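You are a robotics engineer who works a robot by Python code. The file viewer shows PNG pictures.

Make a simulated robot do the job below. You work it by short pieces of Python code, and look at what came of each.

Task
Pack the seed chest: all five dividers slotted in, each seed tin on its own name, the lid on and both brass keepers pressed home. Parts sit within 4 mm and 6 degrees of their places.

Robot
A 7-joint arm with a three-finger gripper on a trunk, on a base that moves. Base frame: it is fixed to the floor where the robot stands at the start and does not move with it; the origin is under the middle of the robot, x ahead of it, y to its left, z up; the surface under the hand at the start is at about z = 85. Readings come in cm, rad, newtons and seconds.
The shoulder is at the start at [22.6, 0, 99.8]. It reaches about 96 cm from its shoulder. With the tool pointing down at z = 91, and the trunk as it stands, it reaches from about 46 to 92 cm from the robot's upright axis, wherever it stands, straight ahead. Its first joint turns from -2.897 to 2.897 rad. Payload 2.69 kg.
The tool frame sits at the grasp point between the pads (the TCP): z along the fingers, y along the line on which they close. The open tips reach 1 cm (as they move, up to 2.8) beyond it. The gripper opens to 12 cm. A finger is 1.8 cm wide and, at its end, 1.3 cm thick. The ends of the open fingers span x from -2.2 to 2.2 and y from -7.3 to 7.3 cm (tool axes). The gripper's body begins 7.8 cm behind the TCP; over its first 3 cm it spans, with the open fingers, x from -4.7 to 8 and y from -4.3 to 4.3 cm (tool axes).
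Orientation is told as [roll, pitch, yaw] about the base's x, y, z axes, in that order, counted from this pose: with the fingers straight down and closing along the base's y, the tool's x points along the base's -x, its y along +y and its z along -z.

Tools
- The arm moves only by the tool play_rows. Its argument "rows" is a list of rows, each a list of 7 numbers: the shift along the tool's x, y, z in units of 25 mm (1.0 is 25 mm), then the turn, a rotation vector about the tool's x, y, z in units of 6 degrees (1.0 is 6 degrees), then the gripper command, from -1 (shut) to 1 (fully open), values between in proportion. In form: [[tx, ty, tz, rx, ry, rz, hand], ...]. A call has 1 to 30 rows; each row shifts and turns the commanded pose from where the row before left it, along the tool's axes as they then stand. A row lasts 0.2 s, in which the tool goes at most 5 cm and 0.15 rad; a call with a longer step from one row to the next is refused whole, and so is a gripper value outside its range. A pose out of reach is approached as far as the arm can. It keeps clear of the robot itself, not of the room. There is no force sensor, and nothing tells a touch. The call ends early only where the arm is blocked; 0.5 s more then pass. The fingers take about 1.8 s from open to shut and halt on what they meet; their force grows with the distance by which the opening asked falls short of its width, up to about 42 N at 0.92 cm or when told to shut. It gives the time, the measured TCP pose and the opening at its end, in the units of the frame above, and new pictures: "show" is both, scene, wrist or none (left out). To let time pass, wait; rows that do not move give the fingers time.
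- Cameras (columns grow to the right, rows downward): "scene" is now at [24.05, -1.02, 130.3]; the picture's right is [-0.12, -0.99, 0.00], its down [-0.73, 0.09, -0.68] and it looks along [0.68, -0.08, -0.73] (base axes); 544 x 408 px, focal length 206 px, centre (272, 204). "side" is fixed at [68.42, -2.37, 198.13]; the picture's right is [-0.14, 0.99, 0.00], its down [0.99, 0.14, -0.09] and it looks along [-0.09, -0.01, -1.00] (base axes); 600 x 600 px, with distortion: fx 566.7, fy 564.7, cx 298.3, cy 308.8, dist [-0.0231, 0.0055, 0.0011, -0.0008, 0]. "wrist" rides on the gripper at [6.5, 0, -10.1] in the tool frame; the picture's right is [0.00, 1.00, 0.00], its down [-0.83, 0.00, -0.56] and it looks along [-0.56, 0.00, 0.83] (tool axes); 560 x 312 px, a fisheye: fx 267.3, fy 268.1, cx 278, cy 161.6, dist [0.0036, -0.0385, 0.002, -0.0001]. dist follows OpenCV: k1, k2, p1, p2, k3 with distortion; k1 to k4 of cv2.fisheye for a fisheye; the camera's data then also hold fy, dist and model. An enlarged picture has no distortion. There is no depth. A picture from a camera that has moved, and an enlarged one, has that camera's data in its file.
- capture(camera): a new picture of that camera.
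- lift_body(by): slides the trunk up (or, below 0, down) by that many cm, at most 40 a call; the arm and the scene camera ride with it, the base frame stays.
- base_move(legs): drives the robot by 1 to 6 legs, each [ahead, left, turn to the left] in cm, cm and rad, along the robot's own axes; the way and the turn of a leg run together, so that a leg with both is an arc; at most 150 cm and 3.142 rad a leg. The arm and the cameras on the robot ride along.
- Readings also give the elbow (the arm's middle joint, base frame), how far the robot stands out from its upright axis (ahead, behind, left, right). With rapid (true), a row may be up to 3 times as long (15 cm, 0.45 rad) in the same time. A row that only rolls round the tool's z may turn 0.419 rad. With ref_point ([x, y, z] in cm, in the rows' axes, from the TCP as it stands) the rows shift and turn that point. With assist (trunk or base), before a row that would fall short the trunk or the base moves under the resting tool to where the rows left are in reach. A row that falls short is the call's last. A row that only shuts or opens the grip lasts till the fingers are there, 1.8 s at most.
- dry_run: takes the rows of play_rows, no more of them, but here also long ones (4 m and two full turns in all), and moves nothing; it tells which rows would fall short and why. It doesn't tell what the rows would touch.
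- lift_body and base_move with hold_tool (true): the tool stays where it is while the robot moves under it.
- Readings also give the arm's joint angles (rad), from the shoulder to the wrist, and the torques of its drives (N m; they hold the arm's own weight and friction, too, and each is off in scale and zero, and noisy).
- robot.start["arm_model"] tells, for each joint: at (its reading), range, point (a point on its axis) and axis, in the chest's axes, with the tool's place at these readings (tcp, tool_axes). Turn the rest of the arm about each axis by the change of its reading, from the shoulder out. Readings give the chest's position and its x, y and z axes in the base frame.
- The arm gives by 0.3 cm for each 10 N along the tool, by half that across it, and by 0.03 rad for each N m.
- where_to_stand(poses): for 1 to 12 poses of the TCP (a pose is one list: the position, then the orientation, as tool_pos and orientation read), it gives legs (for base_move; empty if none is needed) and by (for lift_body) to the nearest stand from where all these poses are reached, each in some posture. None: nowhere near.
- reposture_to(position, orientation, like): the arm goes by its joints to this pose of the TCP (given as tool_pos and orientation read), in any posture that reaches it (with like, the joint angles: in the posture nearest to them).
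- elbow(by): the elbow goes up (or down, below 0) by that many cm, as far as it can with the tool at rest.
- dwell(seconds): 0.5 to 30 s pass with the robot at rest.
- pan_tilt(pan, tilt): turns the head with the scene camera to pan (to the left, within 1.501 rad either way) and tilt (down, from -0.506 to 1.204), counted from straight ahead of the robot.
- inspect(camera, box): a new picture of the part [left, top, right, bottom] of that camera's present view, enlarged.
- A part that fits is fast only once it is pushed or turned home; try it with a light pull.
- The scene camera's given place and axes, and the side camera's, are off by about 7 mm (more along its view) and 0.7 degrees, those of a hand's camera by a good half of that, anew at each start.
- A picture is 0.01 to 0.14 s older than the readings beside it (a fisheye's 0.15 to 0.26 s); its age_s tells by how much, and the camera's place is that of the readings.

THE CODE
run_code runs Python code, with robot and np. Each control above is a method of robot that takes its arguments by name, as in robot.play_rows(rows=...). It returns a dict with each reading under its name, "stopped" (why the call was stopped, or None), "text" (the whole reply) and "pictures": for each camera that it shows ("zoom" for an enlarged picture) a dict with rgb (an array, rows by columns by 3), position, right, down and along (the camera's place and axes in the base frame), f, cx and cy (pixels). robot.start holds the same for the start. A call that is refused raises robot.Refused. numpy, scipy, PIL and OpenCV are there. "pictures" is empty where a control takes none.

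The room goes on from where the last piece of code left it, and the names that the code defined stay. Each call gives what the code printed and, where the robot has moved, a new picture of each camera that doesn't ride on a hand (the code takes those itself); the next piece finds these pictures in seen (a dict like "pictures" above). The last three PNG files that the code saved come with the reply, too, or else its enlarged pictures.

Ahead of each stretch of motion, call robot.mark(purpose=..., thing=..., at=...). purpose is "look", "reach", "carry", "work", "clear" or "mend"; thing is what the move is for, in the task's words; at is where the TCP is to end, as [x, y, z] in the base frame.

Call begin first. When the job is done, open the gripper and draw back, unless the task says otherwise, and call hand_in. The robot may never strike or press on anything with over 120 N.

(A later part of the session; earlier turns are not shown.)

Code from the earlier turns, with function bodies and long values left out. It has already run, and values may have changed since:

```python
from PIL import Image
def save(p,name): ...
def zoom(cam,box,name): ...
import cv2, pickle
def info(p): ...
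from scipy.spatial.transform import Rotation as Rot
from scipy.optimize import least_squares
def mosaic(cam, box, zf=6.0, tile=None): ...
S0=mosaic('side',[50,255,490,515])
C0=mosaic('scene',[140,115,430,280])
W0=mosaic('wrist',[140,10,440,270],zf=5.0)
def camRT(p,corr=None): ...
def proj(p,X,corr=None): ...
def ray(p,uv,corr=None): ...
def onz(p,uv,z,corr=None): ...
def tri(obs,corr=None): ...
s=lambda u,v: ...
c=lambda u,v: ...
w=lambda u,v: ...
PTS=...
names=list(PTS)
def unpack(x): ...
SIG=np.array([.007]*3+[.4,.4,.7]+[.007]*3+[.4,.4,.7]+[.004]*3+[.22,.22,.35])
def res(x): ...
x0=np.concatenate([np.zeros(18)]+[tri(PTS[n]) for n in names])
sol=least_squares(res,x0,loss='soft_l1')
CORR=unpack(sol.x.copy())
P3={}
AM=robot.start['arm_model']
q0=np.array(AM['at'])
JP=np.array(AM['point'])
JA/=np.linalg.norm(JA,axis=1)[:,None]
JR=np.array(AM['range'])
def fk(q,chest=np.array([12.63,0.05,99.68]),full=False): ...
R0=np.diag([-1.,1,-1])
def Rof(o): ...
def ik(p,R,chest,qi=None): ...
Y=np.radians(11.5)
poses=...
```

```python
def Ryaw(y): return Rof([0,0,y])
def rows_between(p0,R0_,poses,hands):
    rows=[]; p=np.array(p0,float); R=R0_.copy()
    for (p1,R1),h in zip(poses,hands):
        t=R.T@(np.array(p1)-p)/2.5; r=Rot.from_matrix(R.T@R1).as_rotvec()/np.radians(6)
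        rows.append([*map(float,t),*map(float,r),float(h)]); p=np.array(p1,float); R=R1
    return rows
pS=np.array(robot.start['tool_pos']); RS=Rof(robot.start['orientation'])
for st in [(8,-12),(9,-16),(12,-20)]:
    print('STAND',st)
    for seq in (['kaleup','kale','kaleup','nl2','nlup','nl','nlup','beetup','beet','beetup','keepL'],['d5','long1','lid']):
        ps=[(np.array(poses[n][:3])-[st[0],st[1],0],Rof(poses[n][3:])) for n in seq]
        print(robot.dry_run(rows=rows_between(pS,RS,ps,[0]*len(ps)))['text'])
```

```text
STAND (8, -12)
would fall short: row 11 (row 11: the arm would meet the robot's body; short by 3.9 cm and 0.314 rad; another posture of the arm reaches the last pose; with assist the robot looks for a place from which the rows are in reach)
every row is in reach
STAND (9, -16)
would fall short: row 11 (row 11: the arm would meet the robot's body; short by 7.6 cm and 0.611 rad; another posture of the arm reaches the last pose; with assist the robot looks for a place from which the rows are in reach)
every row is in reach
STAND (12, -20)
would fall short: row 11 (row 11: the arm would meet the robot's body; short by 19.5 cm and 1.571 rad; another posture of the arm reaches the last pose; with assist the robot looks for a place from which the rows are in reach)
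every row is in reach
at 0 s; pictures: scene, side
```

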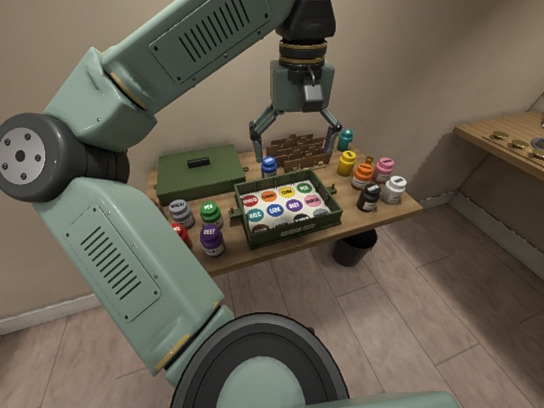

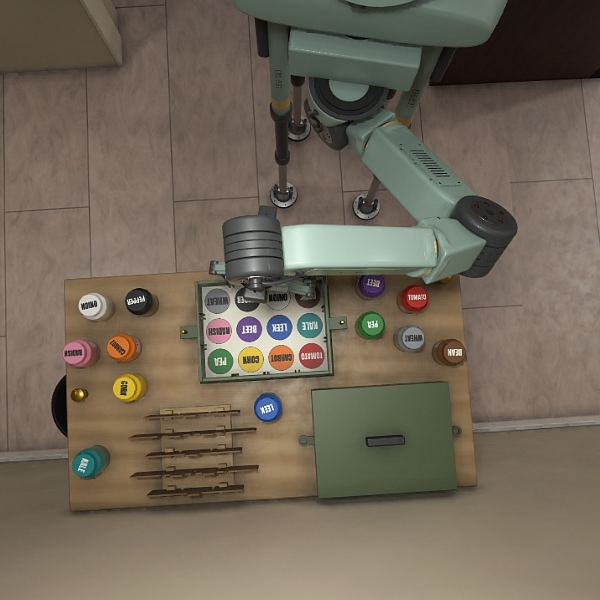

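```python
kL=onz(S0,(1587*1.5,90*1.5),87.3); print('keepL',kL)
for n,uv in dict(tomato=(1473,171),bean=(1626,392)).items(): P3[n]=onz(S0,np.array(uv)*1.5,92.05); print(n,P3[n])
poses['keepL']=[kL[0],kL[1],89.5,0,0,Y+1.57]; poses['keepLup']=[kL[0],kL[1],98,0,0,Y+1.57]
def tostand(v,st):
    Rz=Rot.from_euler('z',-st[2]).as_matrix()
    return Rz@(np.array(v[:3])-[st[0],st[1],0]),Rz@Rof(v[3:])
for st in [(8.5,-16,0.2),(9,-14,0.2),(10,-18,0.3)]:
    print('STAND',st)
    for seq in (['kaleup','kale','kaleup','nl2','nlup','nl','nlup','beetup','beet','beetup','keepLup','keepL'],['d5','long1','lid']):
        ps=[tostand(poses[n],st) for n in seq]
        print(robot.dry_run(rows=rows_between(pS,RS,ps,[0]*len(ps)))['text'])
```

```text
keepL [47.9521669  24.79796432 87.3       ]
tomato [53.40219875 18.76234903 92.05      ]
bean [62.67485642 27.06531935 92.05      ]
STAND (8.5, -16, 0.2)
every row is in reach
every row is in reach
STAND (9, -14, 0.2)
every row is in reach
every row is in reach
STAND (10, -18, 0.3)
every row is in reach
every row is in reach
at 0 s; pictures: scene, side
```

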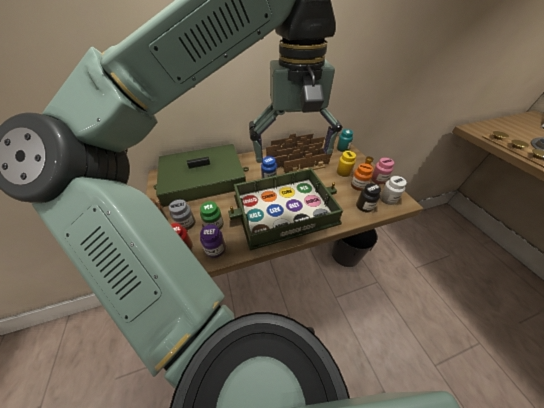

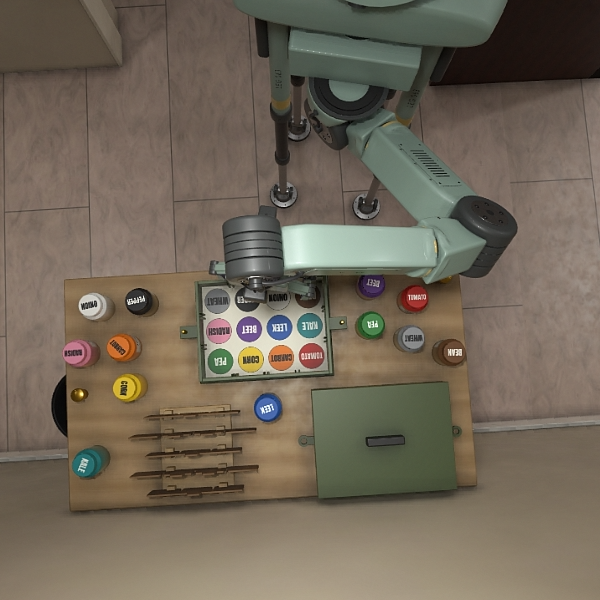

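```python
robot.mark(purpose='reach',thing='first long divider',at=[66.3,-12.4,109.8])
r=robot.base_move(legs=[[7.46,-15.82,0.2]]); print(r['text']); LAST=r
```

```text
t: 2.0
tool_pos: [66.16, -12.29, 109.85]
orientation: [0.0, 0.0, 0.197]
opening: 11.98
joint angles: [-0.81, 1.979, 0.909, 1.862, 0.929, 2.011, 1.799]
joint torques: [-0.34, 11.61, -6.78, -3.64, -0.02, -0.11, -0.01]
elbow: [50.78, 15.52, 116.01]
trunk travel left (down, up): [-57.5, 3.8]
robot x, y, heading: [8.96, -14.6, 0.199]
stands out: [61.4, 30.6, 30.6, 30.6]
chest position: [21.2, -12.21, 99.84]
chest axes: [[0.9805, 0.1964, 0.0002], [-0.1964, 0.9805, -0.0003], [-0.0003, 0.0002, 1.0]]
head pan, tilt: [-0.12, 0.822]
at 2 s; pictures: scene, side
```

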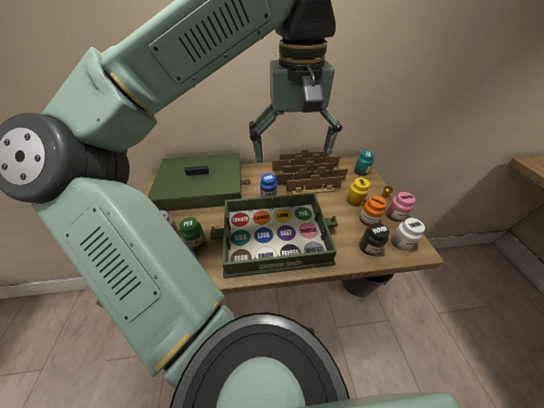

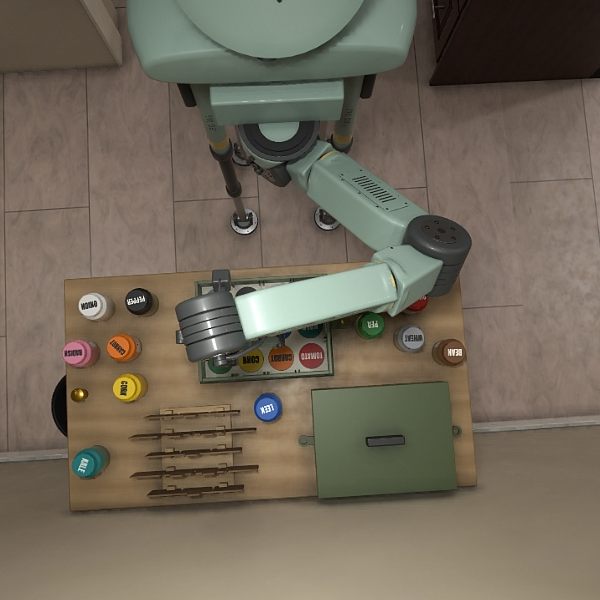

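```python
W0['state']=robot.start; 
C1=mosaic('scene',[140,105,440,290]); 
W1=mosaic('wrist',[120,0,440,260],zf=5.0); W1['state']=LAST
print(info({k:v for k,v in W1.items() if k not in('tiles','state')})); print(info({k:v for k,v in C1.items() if k not in('tiles','state')}))
save(C1,'a.png'); save(W1,'b.png')
```

```text
{'position': [59.82, -13.63, 119.81], 'right': [-0.2003, 0.9797, -0.0002], 'down': [0.8156, 0.1669, 0.5541], 'along': [0.5429, 0.1109, -0.8324], 'f': 1336.5, 'cx': 1087.4980371309398, 'cy': 1120.9498872463043, 'age_s': 0.211, 'cam': 'wrist'}
{'position': [32.65, -11.03, 130.31], 'right': [0.0771, -0.997, 0.0002], 'down': [-0.7304, -0.0567, -0.6806], 'along': [0.6786, 0.0523, -0.7326], 'f': 1239.0, 'cx': 794.628269292864, 'cy': 594.5959799806265, 'age_s': 0.021, 'cam': 'scene'}
at 2 s; pictures: a.png
```

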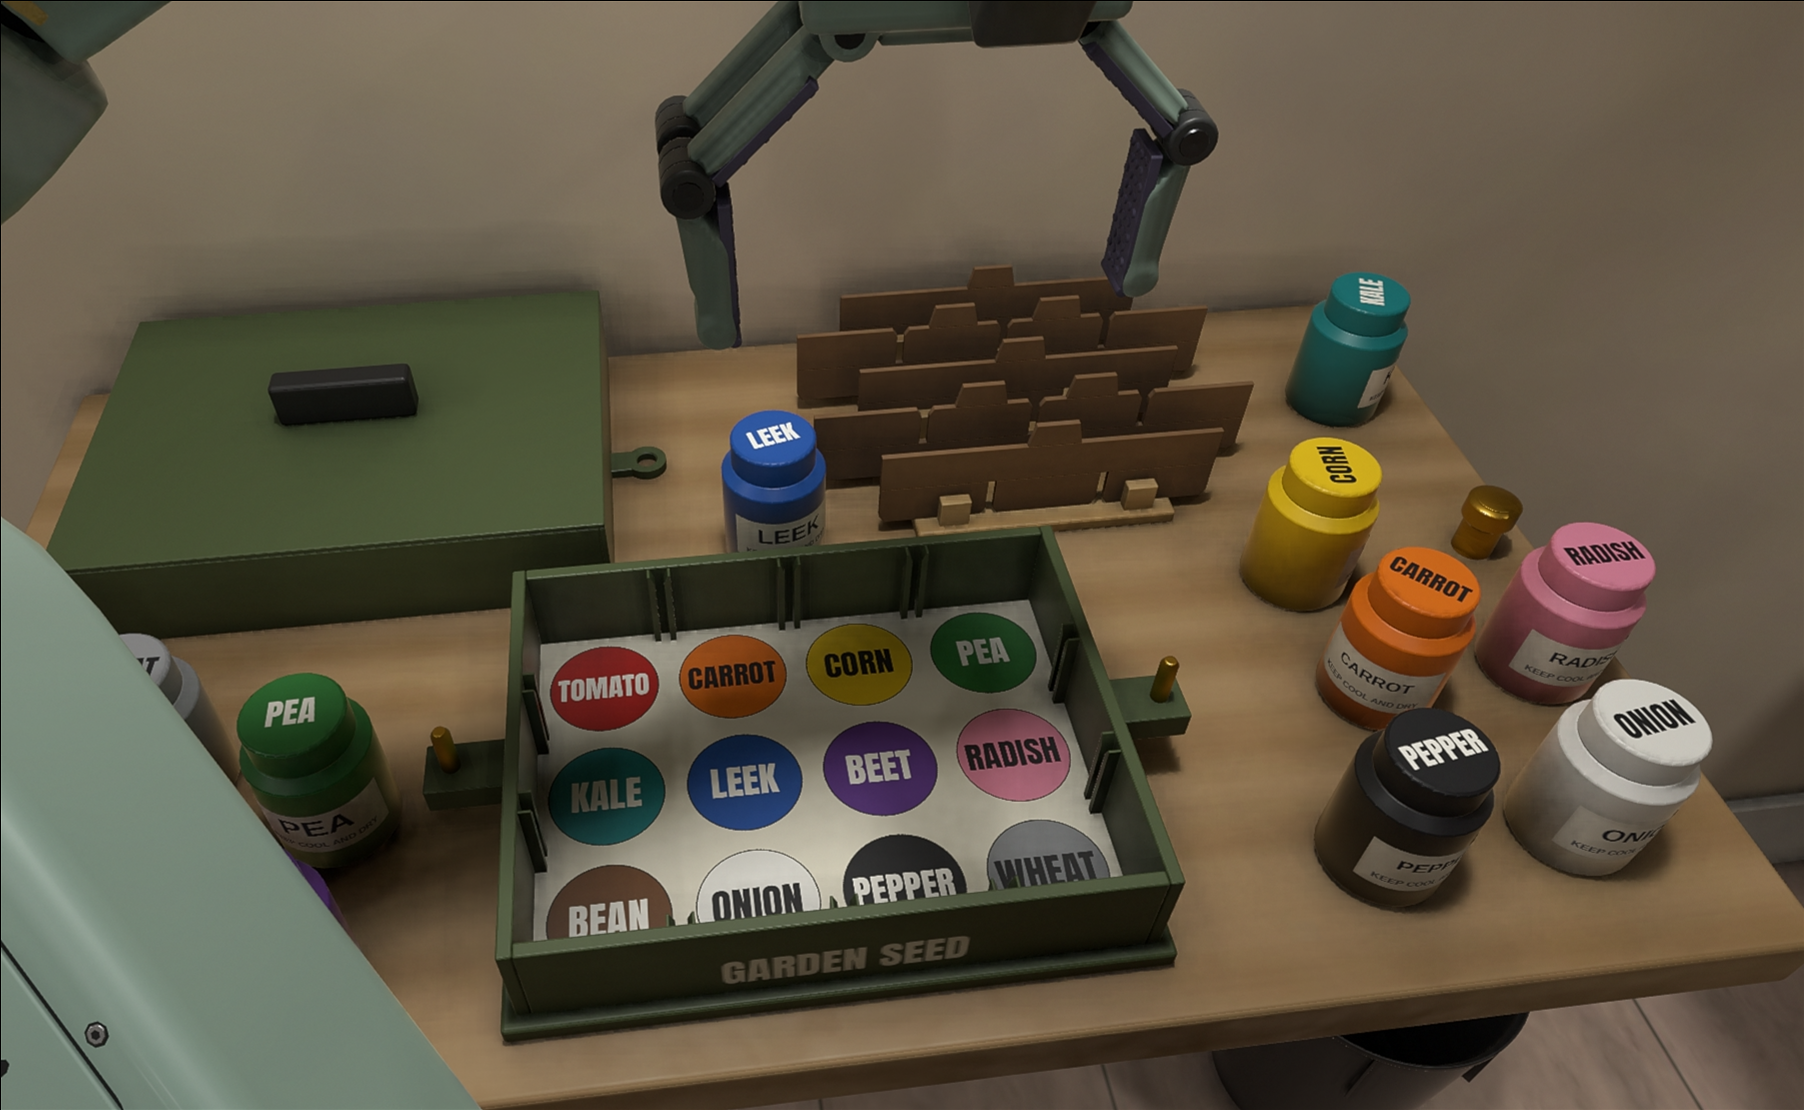

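```python
from scipy.ndimage import map_coordinates, gaussian_filter1d
CH=np.array([62.88,-9.11,85.5,np.radians(11.6)]); PITCH=6.0; DR=2.5
def c2w(P,ch=None):
    ch=CH if ch is None else ch
    P=np.asarray(P,float); return P@Rot.from_euler('z',ch[3]).as_matrix().T+ch[:3]
def w2c(P,ch=None):
    ch=CH if ch is None else ch
    return (np.asarray(P,float)-ch[:3])@Rot.from_euler('z',ch[3]).as_matrix()
CELL={'tomato':(1,1.5),'carrot':(1,.5),'corn':(1,-.5),'pea':(1,-1.5),'kale':(0,1.5),'leek':(0,.5),'beet':(0,-.5),'radish':(0,-1.5),'bean':(-1,1.5),'onion':(-1,.5),'pepper':(-1,-.5),'wheat':(-1,-1.5)}
def sample(p,uv):
    return np.stack([map_coordinates(p['rgb'][...,k],[uv[...,1],uv[...,0]],order=1,output=np.float32,cval=0) for k in range(3)],-1)
def disc_obs(p,win=0.45,cells=None):
    out=[]
    a=np.linspace(0,2*np.pi,48,endpoint=False); rr=np.arange(DR-win,DR+win,0.01)
    for n,(i,j) in CELL.items():
        if cells is not None and n not in cells: continue
        P=np.stack([i*PITCH+np.cos(a)[:,None]*rr,j*PITCH+np.sin(a)[:,None]*rr,np.zeros((len(a),len(rr)))],-1)
        uv=proj(p,c2w(P)); I=sample(p,uv); g=np.log(I.mean(-1)+8)
        d=gaussian_filter1d(g,1.5,axis=1,order=1)
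        for k in range(len(a)):
            m=np.argmax(d[k])
            if 4<m<len(rr)-9 and d[k,m]>0.02:
                o=I[k,m+6:m+9].mean(0)
                if o.min()>40 and o.min()/o.max()>0.68 and o[0]>=o[1]*0.97:
                    dm=0.5*(d[k,m-1]-d[k,m+1])/(d[k,m-1]-2*d[k,m]+d[k,m+1])
                    out.append((i,j,*(uv[k,m]+dm*(uv[k,m+1]-uv[k,m]))))
    return np.array(out)
def disc_res(p,o,ch,pitch,dr,corr=None):
    X=w2c(onz(p,o[:,2:4],ch[2],corr),ch)
    return np.hypot(X[:,0]-o[:,0]*pitch,X[:,1]-o[:,1]*pitch)-dr
VIEWS={'S0':S0,'C0':C0,'W0':W0,'C1':C1,'W1':W1}
def bundle(iters=2,verbose=True,use_pts=True):
    global CORR,CH,PITCH,DR
    for it in range(iters):
        vs=list(VIEWS.values())
        for p in vs:
            if not p.get('frozen'): p['dobs']=disc_obs(p,win=0.45 if it==0 and 'adj' not in p else 0.15,cells=p.get('cells'))
            p.setdefault('adj',np.zeros(6))
        nv=len(vs)
        def f(x):
            corr=unpack(x); r=[x[:18]/SIG]; ch=x[18:22]
            for k,p in enumerate(vs):
                p['adj']=x[23+7*k:29+7*k]
                r.append(p['adj']/(np.array([.001]*3+[.05]*3) if p['cam']!='side' else 1e-4))
                if len(p['dobs'])>10: r.append(disc_res(p,p['dobs'],ch,x[22],x[29+7*k],corr)/0.02)
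                r.append([(x[29+7*k]-2.5)/0.1])
            if use_pts:
                for n,ob in PTS.items():
                    P=tri(ob,corr)
                    for p,uv in ob: r.append((proj(p,P,corr)-uv)/3.0)
            return np.concatenate(r)
        x0=np.concatenate([CORR['side'],CORR['scene'],CORR['wrist'],CH,[PITCH]]+[np.r_[p['adj'],p.get('dr',DR)] for p in vs])
        def loss(z):
            return np.vstack([9*np.log1p(z/9),1/(1+z/9),-1/9/(1+z/9)**2])
        sol=least_squares(f,x0,loss=loss,x_scale='jac',max_nfev=30); x=sol.x; f(x)
        CORR=unpack(x.copy()); CH=x[18:22].copy(); PITCH=x[22]
        for k,p in enumerate(vs): p['adj']=x[23+7*k:29+7*k].copy(); p['dr']=x[29+7*k]
        DR=np.median([p['dr'] for p in vs])
    if verbose:
        print('CH',np.round(CH[:3],3),np.degrees(CH[3]).round(3),'pitch',PITCH,'DR',DR); print({k:np.round(v,4).tolist() for k,v in CORR.items()})
        for n,p in VIEWS.items():
            e=disc_res(p,p['dobs'],CH,PITCH,p['dr']) if len(p['dobs'])>10 else np.zeros(1)
            print(n,len(e),np.median(abs(e)).round(4),np.round(p['adj'],4),round(p['dr'],3))
PTS['d2L']=[PTS['d2L'][0],PTS['d2L'][2]]
bundle()
Image.fromarray(W1['rgb']).resize((W1['rgb'].shape[1]*3//4,W1['rgb'].shape[0]*3//4)).save('a.png')
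```

```text
CH [ 60.101  -8.628 118.74 ] 11.575 pitch 0.16315841372745987 DR 0.06892782550191096
{'side': [0.0037, 0.0077, 0.0007, -4.8731, -2.186, 76.8329], 'scene': [0.0004, -0.0011, -0.0034, 0.3635, -18.8061, 31.5713], 'wrist': [-0.0017, -0.0006, 0.0004, 0.2192, 0.1241, 0.257]}
S0 526 0.0004 [ 0.  0. -0. -0. -0.  0.] 0.069
C0 451 0.0007 [-1.0000e-04 -0.0000e+00  1.0000e-04  2.8000e-03 -2.7753e+00  1.0500e-02] 0.069
W0 512 0.0003 [-0.00e+00 -1.00e-04 -1.00e-04  9.42e+00  6.40e-03 -1.01e-02] 0.069
C1 472 0.0003 [ 0.0000e+00  0.0000e+00 -0.0000e+00 -8.5887e+00  2.3000e-03 -1.0200e-02] 0.069
W1 454 0.0002 [ 0.0000e+00 -0.0000e+00  0.0000e+00  4.6000e-03  4.6119e+00  9.4000e-03] 0.069
at 2 s; pictures: a.png
```

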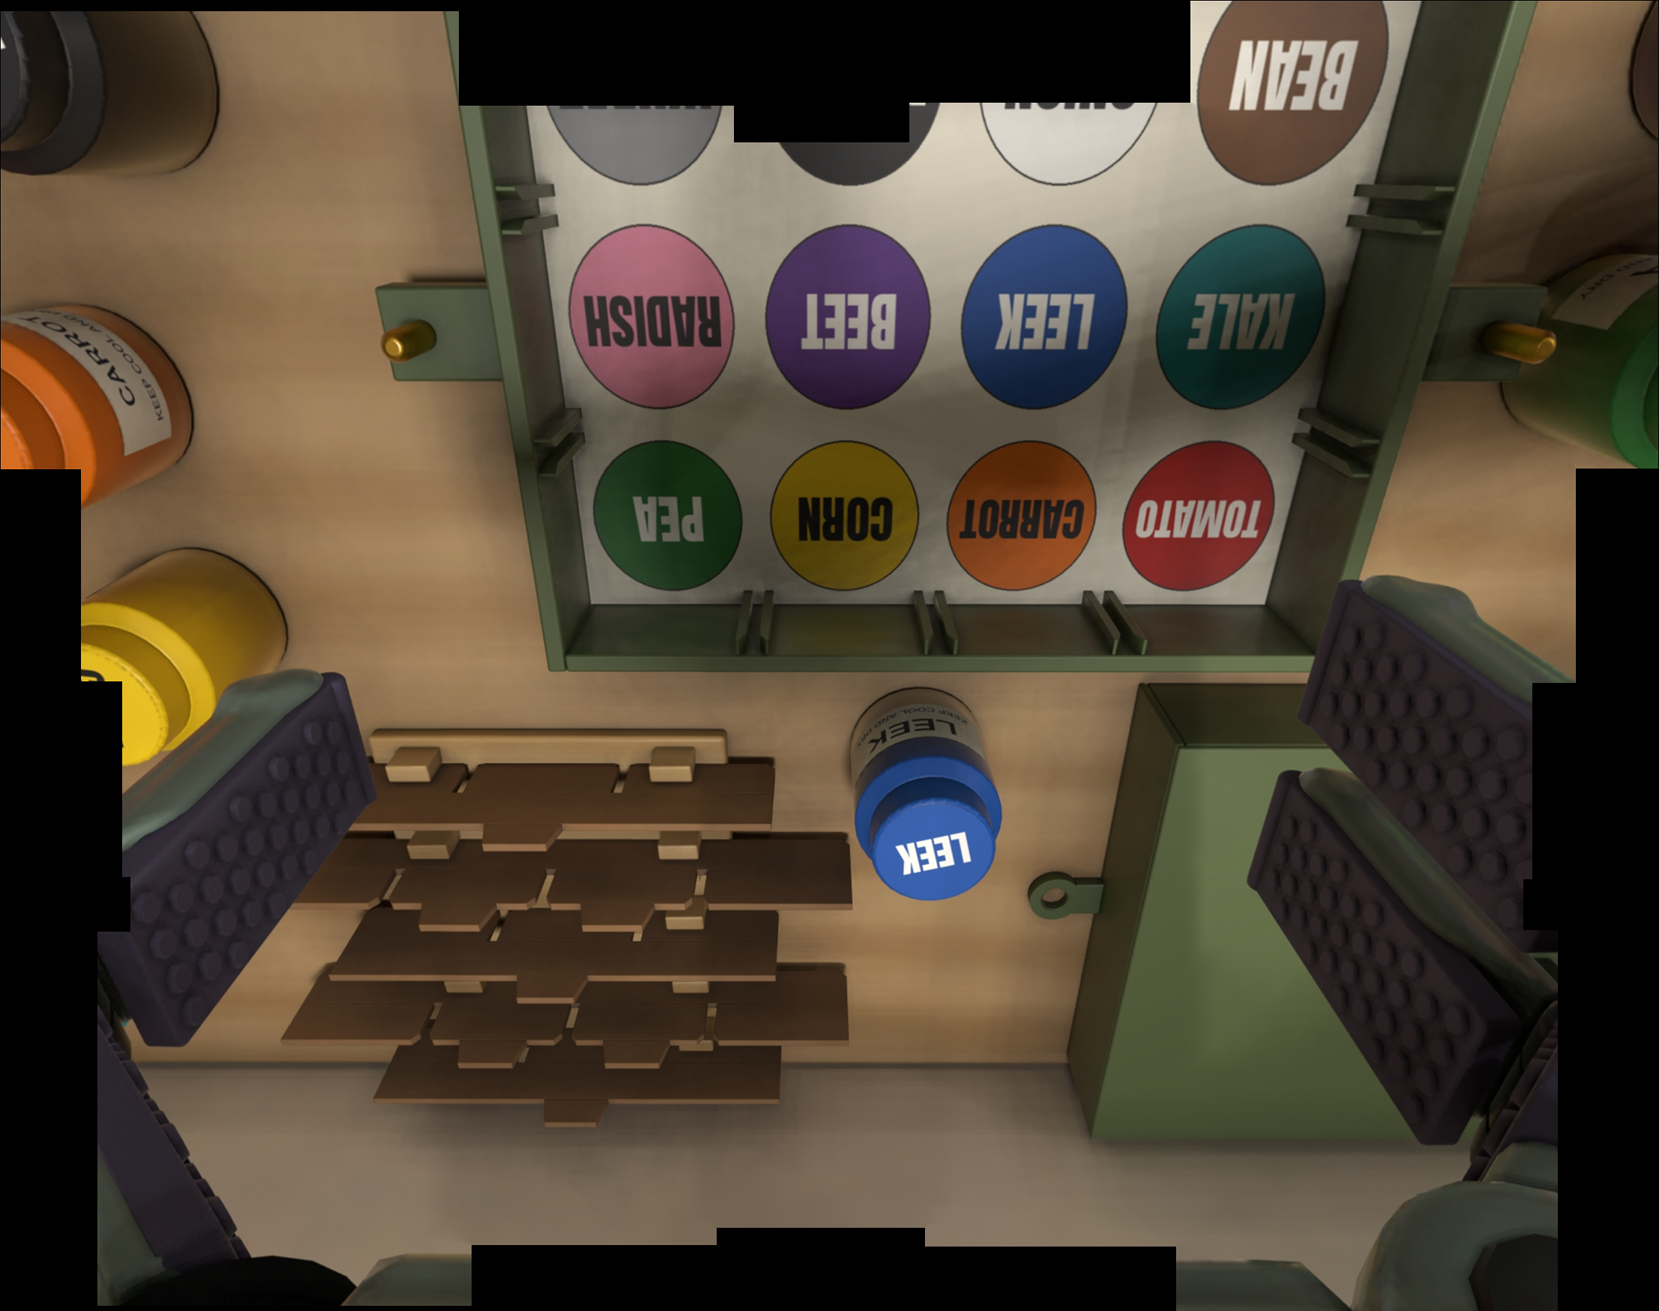

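```python
def rob(e,c=3.0): return np.sign(e)*np.sqrt(c*c*np.log1p((e/c)**2))
EXTRA=[]
def bundle(iters=2,verbose=True,use_pts=True,fixpitch=None):
    global CORR,CH,PITCH,DR
    for it in range(iters):
        vs=list(VIEWS.values())
        for p in vs:
            if not p.get('frozen'): p['dobs']=disc_obs(p,win=0.45 if it==0 and 'adj' not in p else 0.15,cells=p.get('cells'))
            p.setdefault('adj',np.zeros(6))
        def f(x):
            corr=unpack(x); r=[x[:18]/SIG]; ch=x[18:22]
            if fixpitch: r.append([(x[22]-fixpitch)/0.001])
            for k,p in enumerate(vs):
                p['adj']=x[23+7*k:29+7*k]
                r.append(p['adj']/(np.array([.001]*3+[.05]*3) if p['cam']!='side' else 1e-4))
                if len(p['dobs'])>10: r.append(rob(disc_res(p,p['dobs'],ch,x[22],x[29+7*k],corr)*6/x[22]/0.01)*0.5)
                r.append([(x[29+7*k]-2.5)/0.1])
            if use_pts:
                for n,ob in PTS.items():
                    P=tri(ob,corr)
                    for p,uv in ob: r.append(rob((proj(p,P,corr)-uv)/1.5,1.5))
            for g in EXTRA: r.append(g(corr,ch))
            return np.concatenate(r)
        x0=np.concatenate([CORR['side'],CORR['scene'],CORR['wrist'],CH,[PITCH]]+[np.r_[p['adj'],p.get('dr',DR)] for p in vs])
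        sol=least_squares(f,x0,x_scale='jac',max_nfev=30); x=sol.x; f(x)
        CORR=unpack(x.copy()); CH=x[18:22].copy(); PITCH=x[22]
        for k,p in enumerate(vs): p['adj']=x[23+7*k:29+7*k].copy(); p['dr']=x[29+7*k]
        DR=np.median([p['dr'] for p in vs])
    if verbose:
        sd=np.sqrt(np.diag(np.linalg.inv(sol.jac.T@sol.jac)))
        print('CH',np.round(CH[:3],3),np.degrees(CH[3]).round(3),'pitch',PITCH,'DR',DR,'sd',sd[18:23].round(4)); print({k:np.round(v,4).tolist() for k,v in CORR.items()})
        for n,p in VIEWS.items():
            e=disc_res(p,p['dobs'],CH,PITCH,p['dr']) if len(p['dobs'])>10 else np.zeros(1)
            print(n,len(e),np.median(abs(e)).round(4),np.round(p['adj'],4),round(p['dr'],3))
np.set_printoptions(suppress=True,linewidth=200)
CORR={'side':np.array([.0042,.0078,-.0001,-.058,.1145,.549]),'scene':np.array([-.0002,-.0015,-.0043,-.311,.388,-1.083]),'wrist':np.array([-0.0026,-0.0011,-0.0002,-0.0776,0.0896,-0.0429])}
CH=np.array([62.88,-9.11,85.5,np.radians(11.6)]); PITCH=6.0; DR=2.5
for p in VIEWS.values(): p.pop('adj',None); p.pop('dr',None)
bundle()
```

```text
CH [62.942 -9.087 85.719] 11.573 pitch 5.977889727154808 DR 2.51275338710775 sd [0.1758 0.1645 0.3085 0.0028 0.0282]
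{'side': [0.002, 0.0051, -0.0011, 0.2535, -0.0786, 0.7954], 'scene': [0.0019, -0.0048, -0.0013, -0.1142, 0.3868, -0.912], 'wrist': [-0.0036, -0.0003, 0.0003, -0.0969, 0.1394, -0.0569]}
S0 528 0.0033 [ 0.  0.  0. -0.  0. -0.] 2.516
C0 455 0.0124 [-0.      0.0003 -0.      0.0046 -0.0157  0.0098] 2.506
W0 529 0.0038 [ 0.      0.0003 -0.001   0.0029  0.0351  0.0039] 2.513
C1 484 0.0094 [ 0.0001 -0.0003  0.0001 -0.0153  0.0156 -0.0105] 2.507
W1 467 0.0032 [ 0.0001 -0.0005  0.0009  0.0102 -0.0388  0.001 ] 2.513
at 2 s; pictures: none, as the robot has not moved
```

```python
bundle(iters=1,fixpitch=6.0)
def ortho(p,plane,val,r1,r2,res=40,grid=1.0,gain=1.0,frame=None,marks=None):
    # plane 'z': columns = -y (so left of robot is left), rows=-x ; 'x': columns=-y, rows=-z ; 'y': columns=x, rows=-z
    a=np.arange(r1[0],r1[1],1/res); b=np.arange(r2[0],r2[1],1/res)
    if plane=='z': A,B=np.meshgrid(a[::-1],b[::-1]); P=np.stack([B,A,np.full_like(A,val)],-1); fa=lambda v:(a[-1]-v)*res
    if plane=='x': A,B=np.meshgrid(a[::-1],b[::-1]); P=np.stack([np.full_like(A,val),A,B],-1); fa=lambda v:(a[-1]-v)*res
    if plane=='y': A,B=np.meshgrid(a,b[::-1]); P=np.stack([A,np.full_like(A,val),B],-1); fa=lambda v:(v-a[0])*res
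    fb=lambda v:(b[-1]-v)*res
    W=c2w(P) if frame is None else frame(P)
    uv=proj(p,W).astype(np.float32)
    im=cv2.remap(p['rgb'],uv[...,0],uv[...,1],cv2.INTER_CUBIC)
    im=np.clip(255*(im/255.)**(1/gain),0,255).astype(np.uint8)
    if grid:
        ov=im.copy()
        for v in np.arange(np.ceil(r1[0]/grid)*grid,r1[1],grid):
            x=int(round(fa(v))); cv2.line(ov,(x,0),(x,im.shape[0]),(0,255,255),1); cv2.putText(im,'%g'%round(v,2),(x+2,11),0,0.38,(255,255,255),1); cv2.putText(ov,'%g'%round(v,2),(x+2,11),0,0.38,(255,255,255),1)
        for v in np.arange(np.ceil(r2[0]/grid)*grid,r2[1],grid):
            y=int(round(fb(v))); cv2.line(ov,(0,y),(im.shape[1],y),(0,255,255),1); cv2.putText(im,'%g'%round(v,2),(2,y-2),0,0.38,(255,255,255),1); cv2.putText(ov,'%g'%round(v,2),(2,y-2),0,0.38,(255,255,255),1)
        im=cv2.addWeighted(im,0.72,ov,0.28,0)
    for m in (marks or []):
        if len(m)==2: cv2.drawMarker(im,(int(round(fa(m[0]))),int(round(fb(m[1])))),(255,0,0),cv2.MARKER_CROSS,14,1)
        else: cv2.circle(im,(int(round(fa(m[0])*16)),int(round(fb(m[1])*16))),int(m[2]*res*16),(255,0,0),1,cv2.LINE_AA,4)
    return im
def show(ims,name,axis=0):
    if not isinstance(ims,list): ims=[ims]
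    n=max(i.shape[1-axis] for i in ims)
    ims=[np.pad(i,((0,4),(0,n-i.shape[1]),(0,0)) if axis==0 else ((0,n-i.shape[0]),(0,4),(0,0))) for i in ims]
    im=np.concatenate(ims,axis); Image.fromarray(im).save(name,optimize=True)
for n,ob in PTS.items():
    P3[n]=tri(ob); print(n,np.round(w2c(P3[n]),2))
show(ortho(S0,'z',4.25,(-27,0),(17,36),res=50,gain=1.5),'a.png')
show(ortho(W1,'z',4.25,(-27,0),(17,36),res=50,gain=1.5),'b.png')
```

```text
CH [62.949 -9.146 85.575] 11.57 pitch 5.999971133882498 DR 2.522025434030933 sd [0.1757 0.1502 0.2479 0.0028 0.001 ]
{'side': [0.0019, 0.0049, -0.0011, 0.2407, -0.0923, 0.5295], 'scene': [0.0019, -0.0047, -0.0013, -0.0644, 0.4617, -1.0124], 'wrist': [-0.0036, -0.0004, 0.0003, -0.1601, 0.1054, -0.0594]}
S0 527 0.0033 [ 0.  0.  0. -0.  0. -0.] 2.525
C0 456 0.0125 [-0.      0.0002 -0.     -0.0079 -0.0084  0.0085] 2.516
W0 529 0.0038 [ 0.0001  0.0004 -0.001  -0.0067  0.0403  0.0038] 2.522
C1 482 0.0096 [ 0.0001 -0.0003  0.0001 -0.0027  0.0101 -0.0097] 2.516
W1 467 0.0032 [ 0.0001 -0.0006  0.0009  0.0199 -0.0455  0.0002] 2.522
NR [ -9.53 -12.53   4.46]
FR [  9.57 -12.56   4.45]
FL [ 9.54 12.62  4.57]
NL [-9.55 12.59  4.27]
pinR [  0.08 -14.92   5.49]
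pinL [ 0.03 15.02  5.48]
leek [15.3  -0.01  6.56]
dPEA [ 6.   -9.01 -0.09]
dTOM [ 5.99  9.04 -0.09]
dCORN [ 6.   -3.01 -0.1 ]
dCAR [ 6.02  3.01 -0.09]
dRAD [-0.02 -9.   -0.04]
dBEET [-0.   -3.01 -0.09]
dLEEK [-0.03  3.01 -0.07]
dKALE [-0.03  9.   -0.02]
dWH [-6.03 -9.   -0.1 ]
lidNR [12.56  8.53  4.06]
lidFR [32.47  8.47  4.16]
lidFL [32.51 34.43  4.16]
lidNL [12.63 34.47  4.13]
lidringR [22.49  6.42 -0.46]
d1L [15.79 -5.42  4.22]
d1R [ 15.78 -23.36   4.22]
d2L [19.46 -2.44  4.07]
d2R [ 19.4  -26.4    4.11]
d3L [23.   -5.42  4.24]
d3R [ 22.93 -23.39   4.22]
d4L [26.66 -2.45  4.18]
d4R [ 26.61 -26.44   4.03]
d5L [30.16 -5.46  4.23]
d5R [ 30.21 -23.4    4.05]
onion [ -6.01 -32.1    6.61]
pepper [ -6.36 -23.38   6.49]
radish [  2.83 -35.28   6.69]
carrot [  2.27 -26.98   6.6 ]
corn [  9.86 -26.14   6.57]
kale [ 23.45 -34.07   6.48]
wheat [ 3.9  27.97  6.59]
pea [ 0.83 20.57  6.59]
beet [-6.82 21.22  6.47]
keepR [ 10.86 -36.54   1.95]
tabNR [-12.34 -39.81  -1.21]
at 2 s; pictures: a.png, b.png
```

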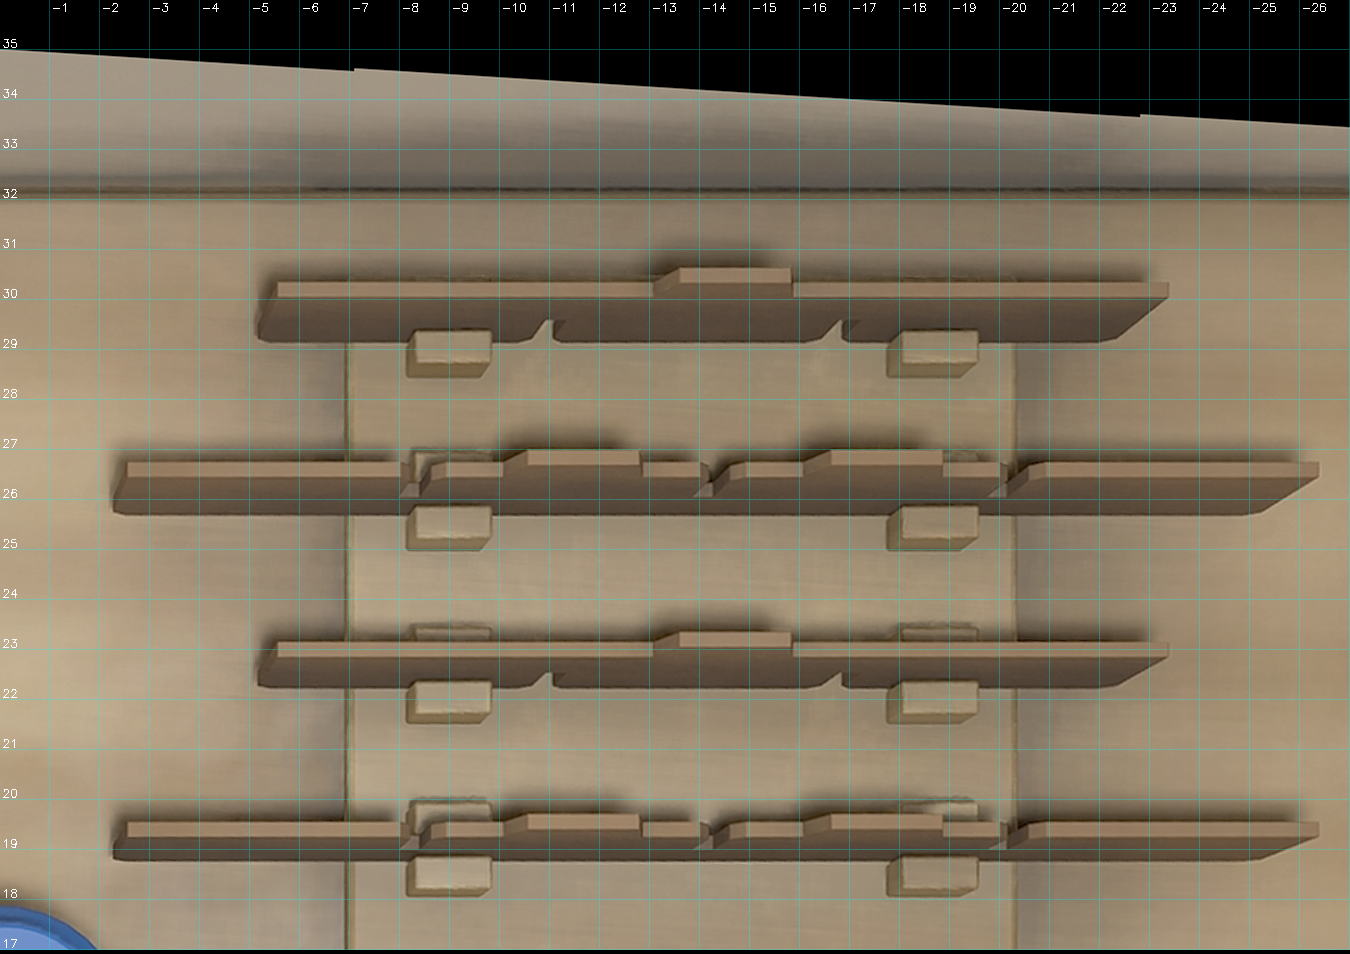

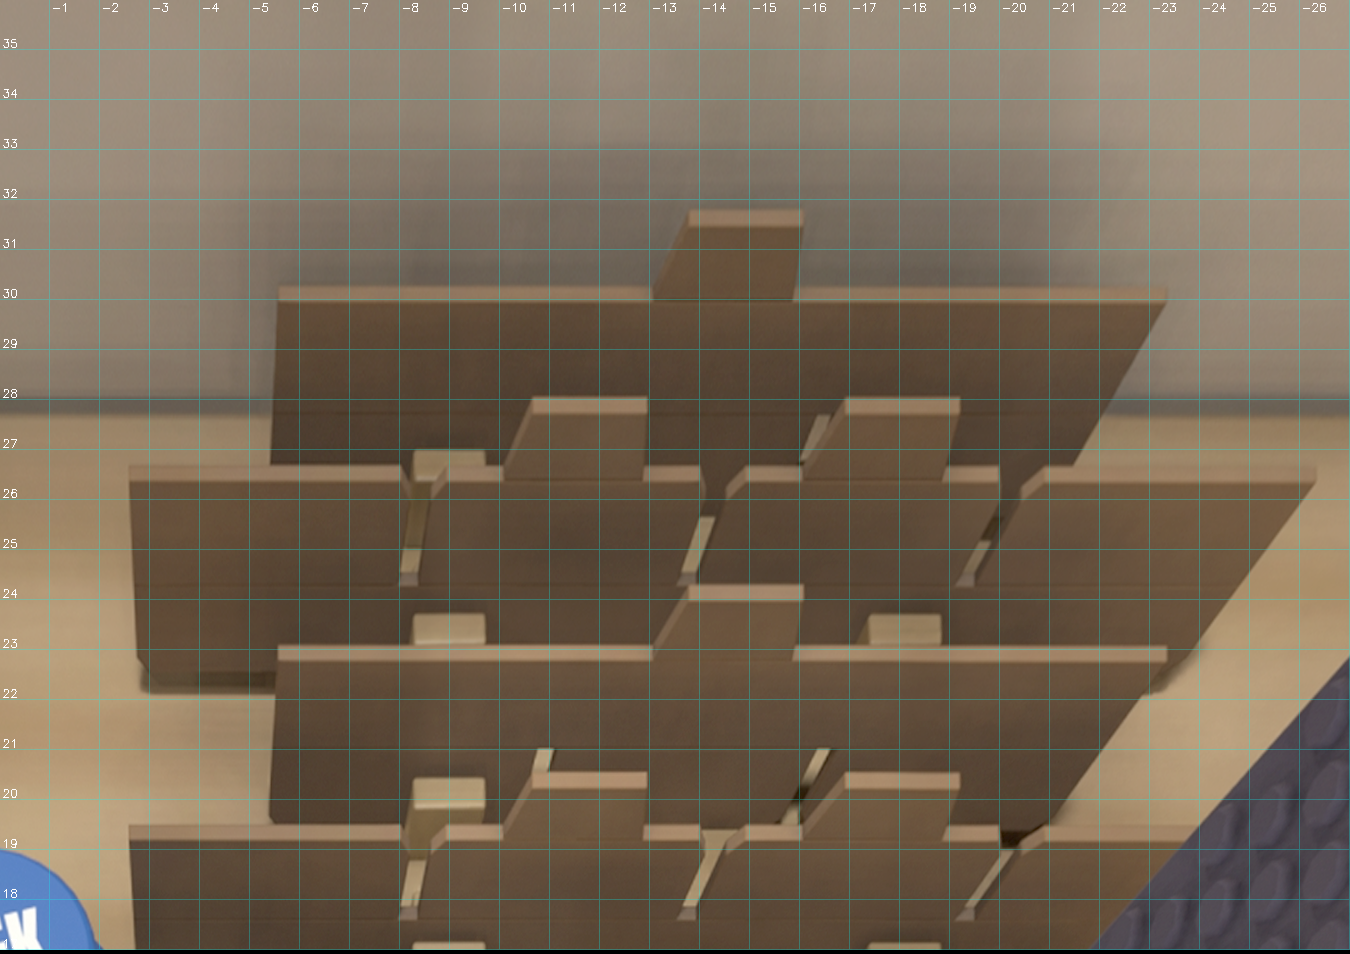

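```python
show([ortho(C1,'x',15.65,(-25,-4),(-2,7),res=60,gain=1.6),ortho(W1,'x',19.25,(-23,-2),(-2,7),res=60,gain=1.6)],'a.png')
show([ortho(W1,'x',8.5,(-13,13),(-1,6),res=60,gain=1.8),ortho(C1,'x',8.5,(-13,13),(-1,6),res=60,gain=1.8)],'b.png')
show(ortho(S0,'z',4.45,(-17,17),(-11,11),res=45,gain=1.5),'c.png')
```

```text
at 2 s; pictures: a.png, b.png, c.png
```

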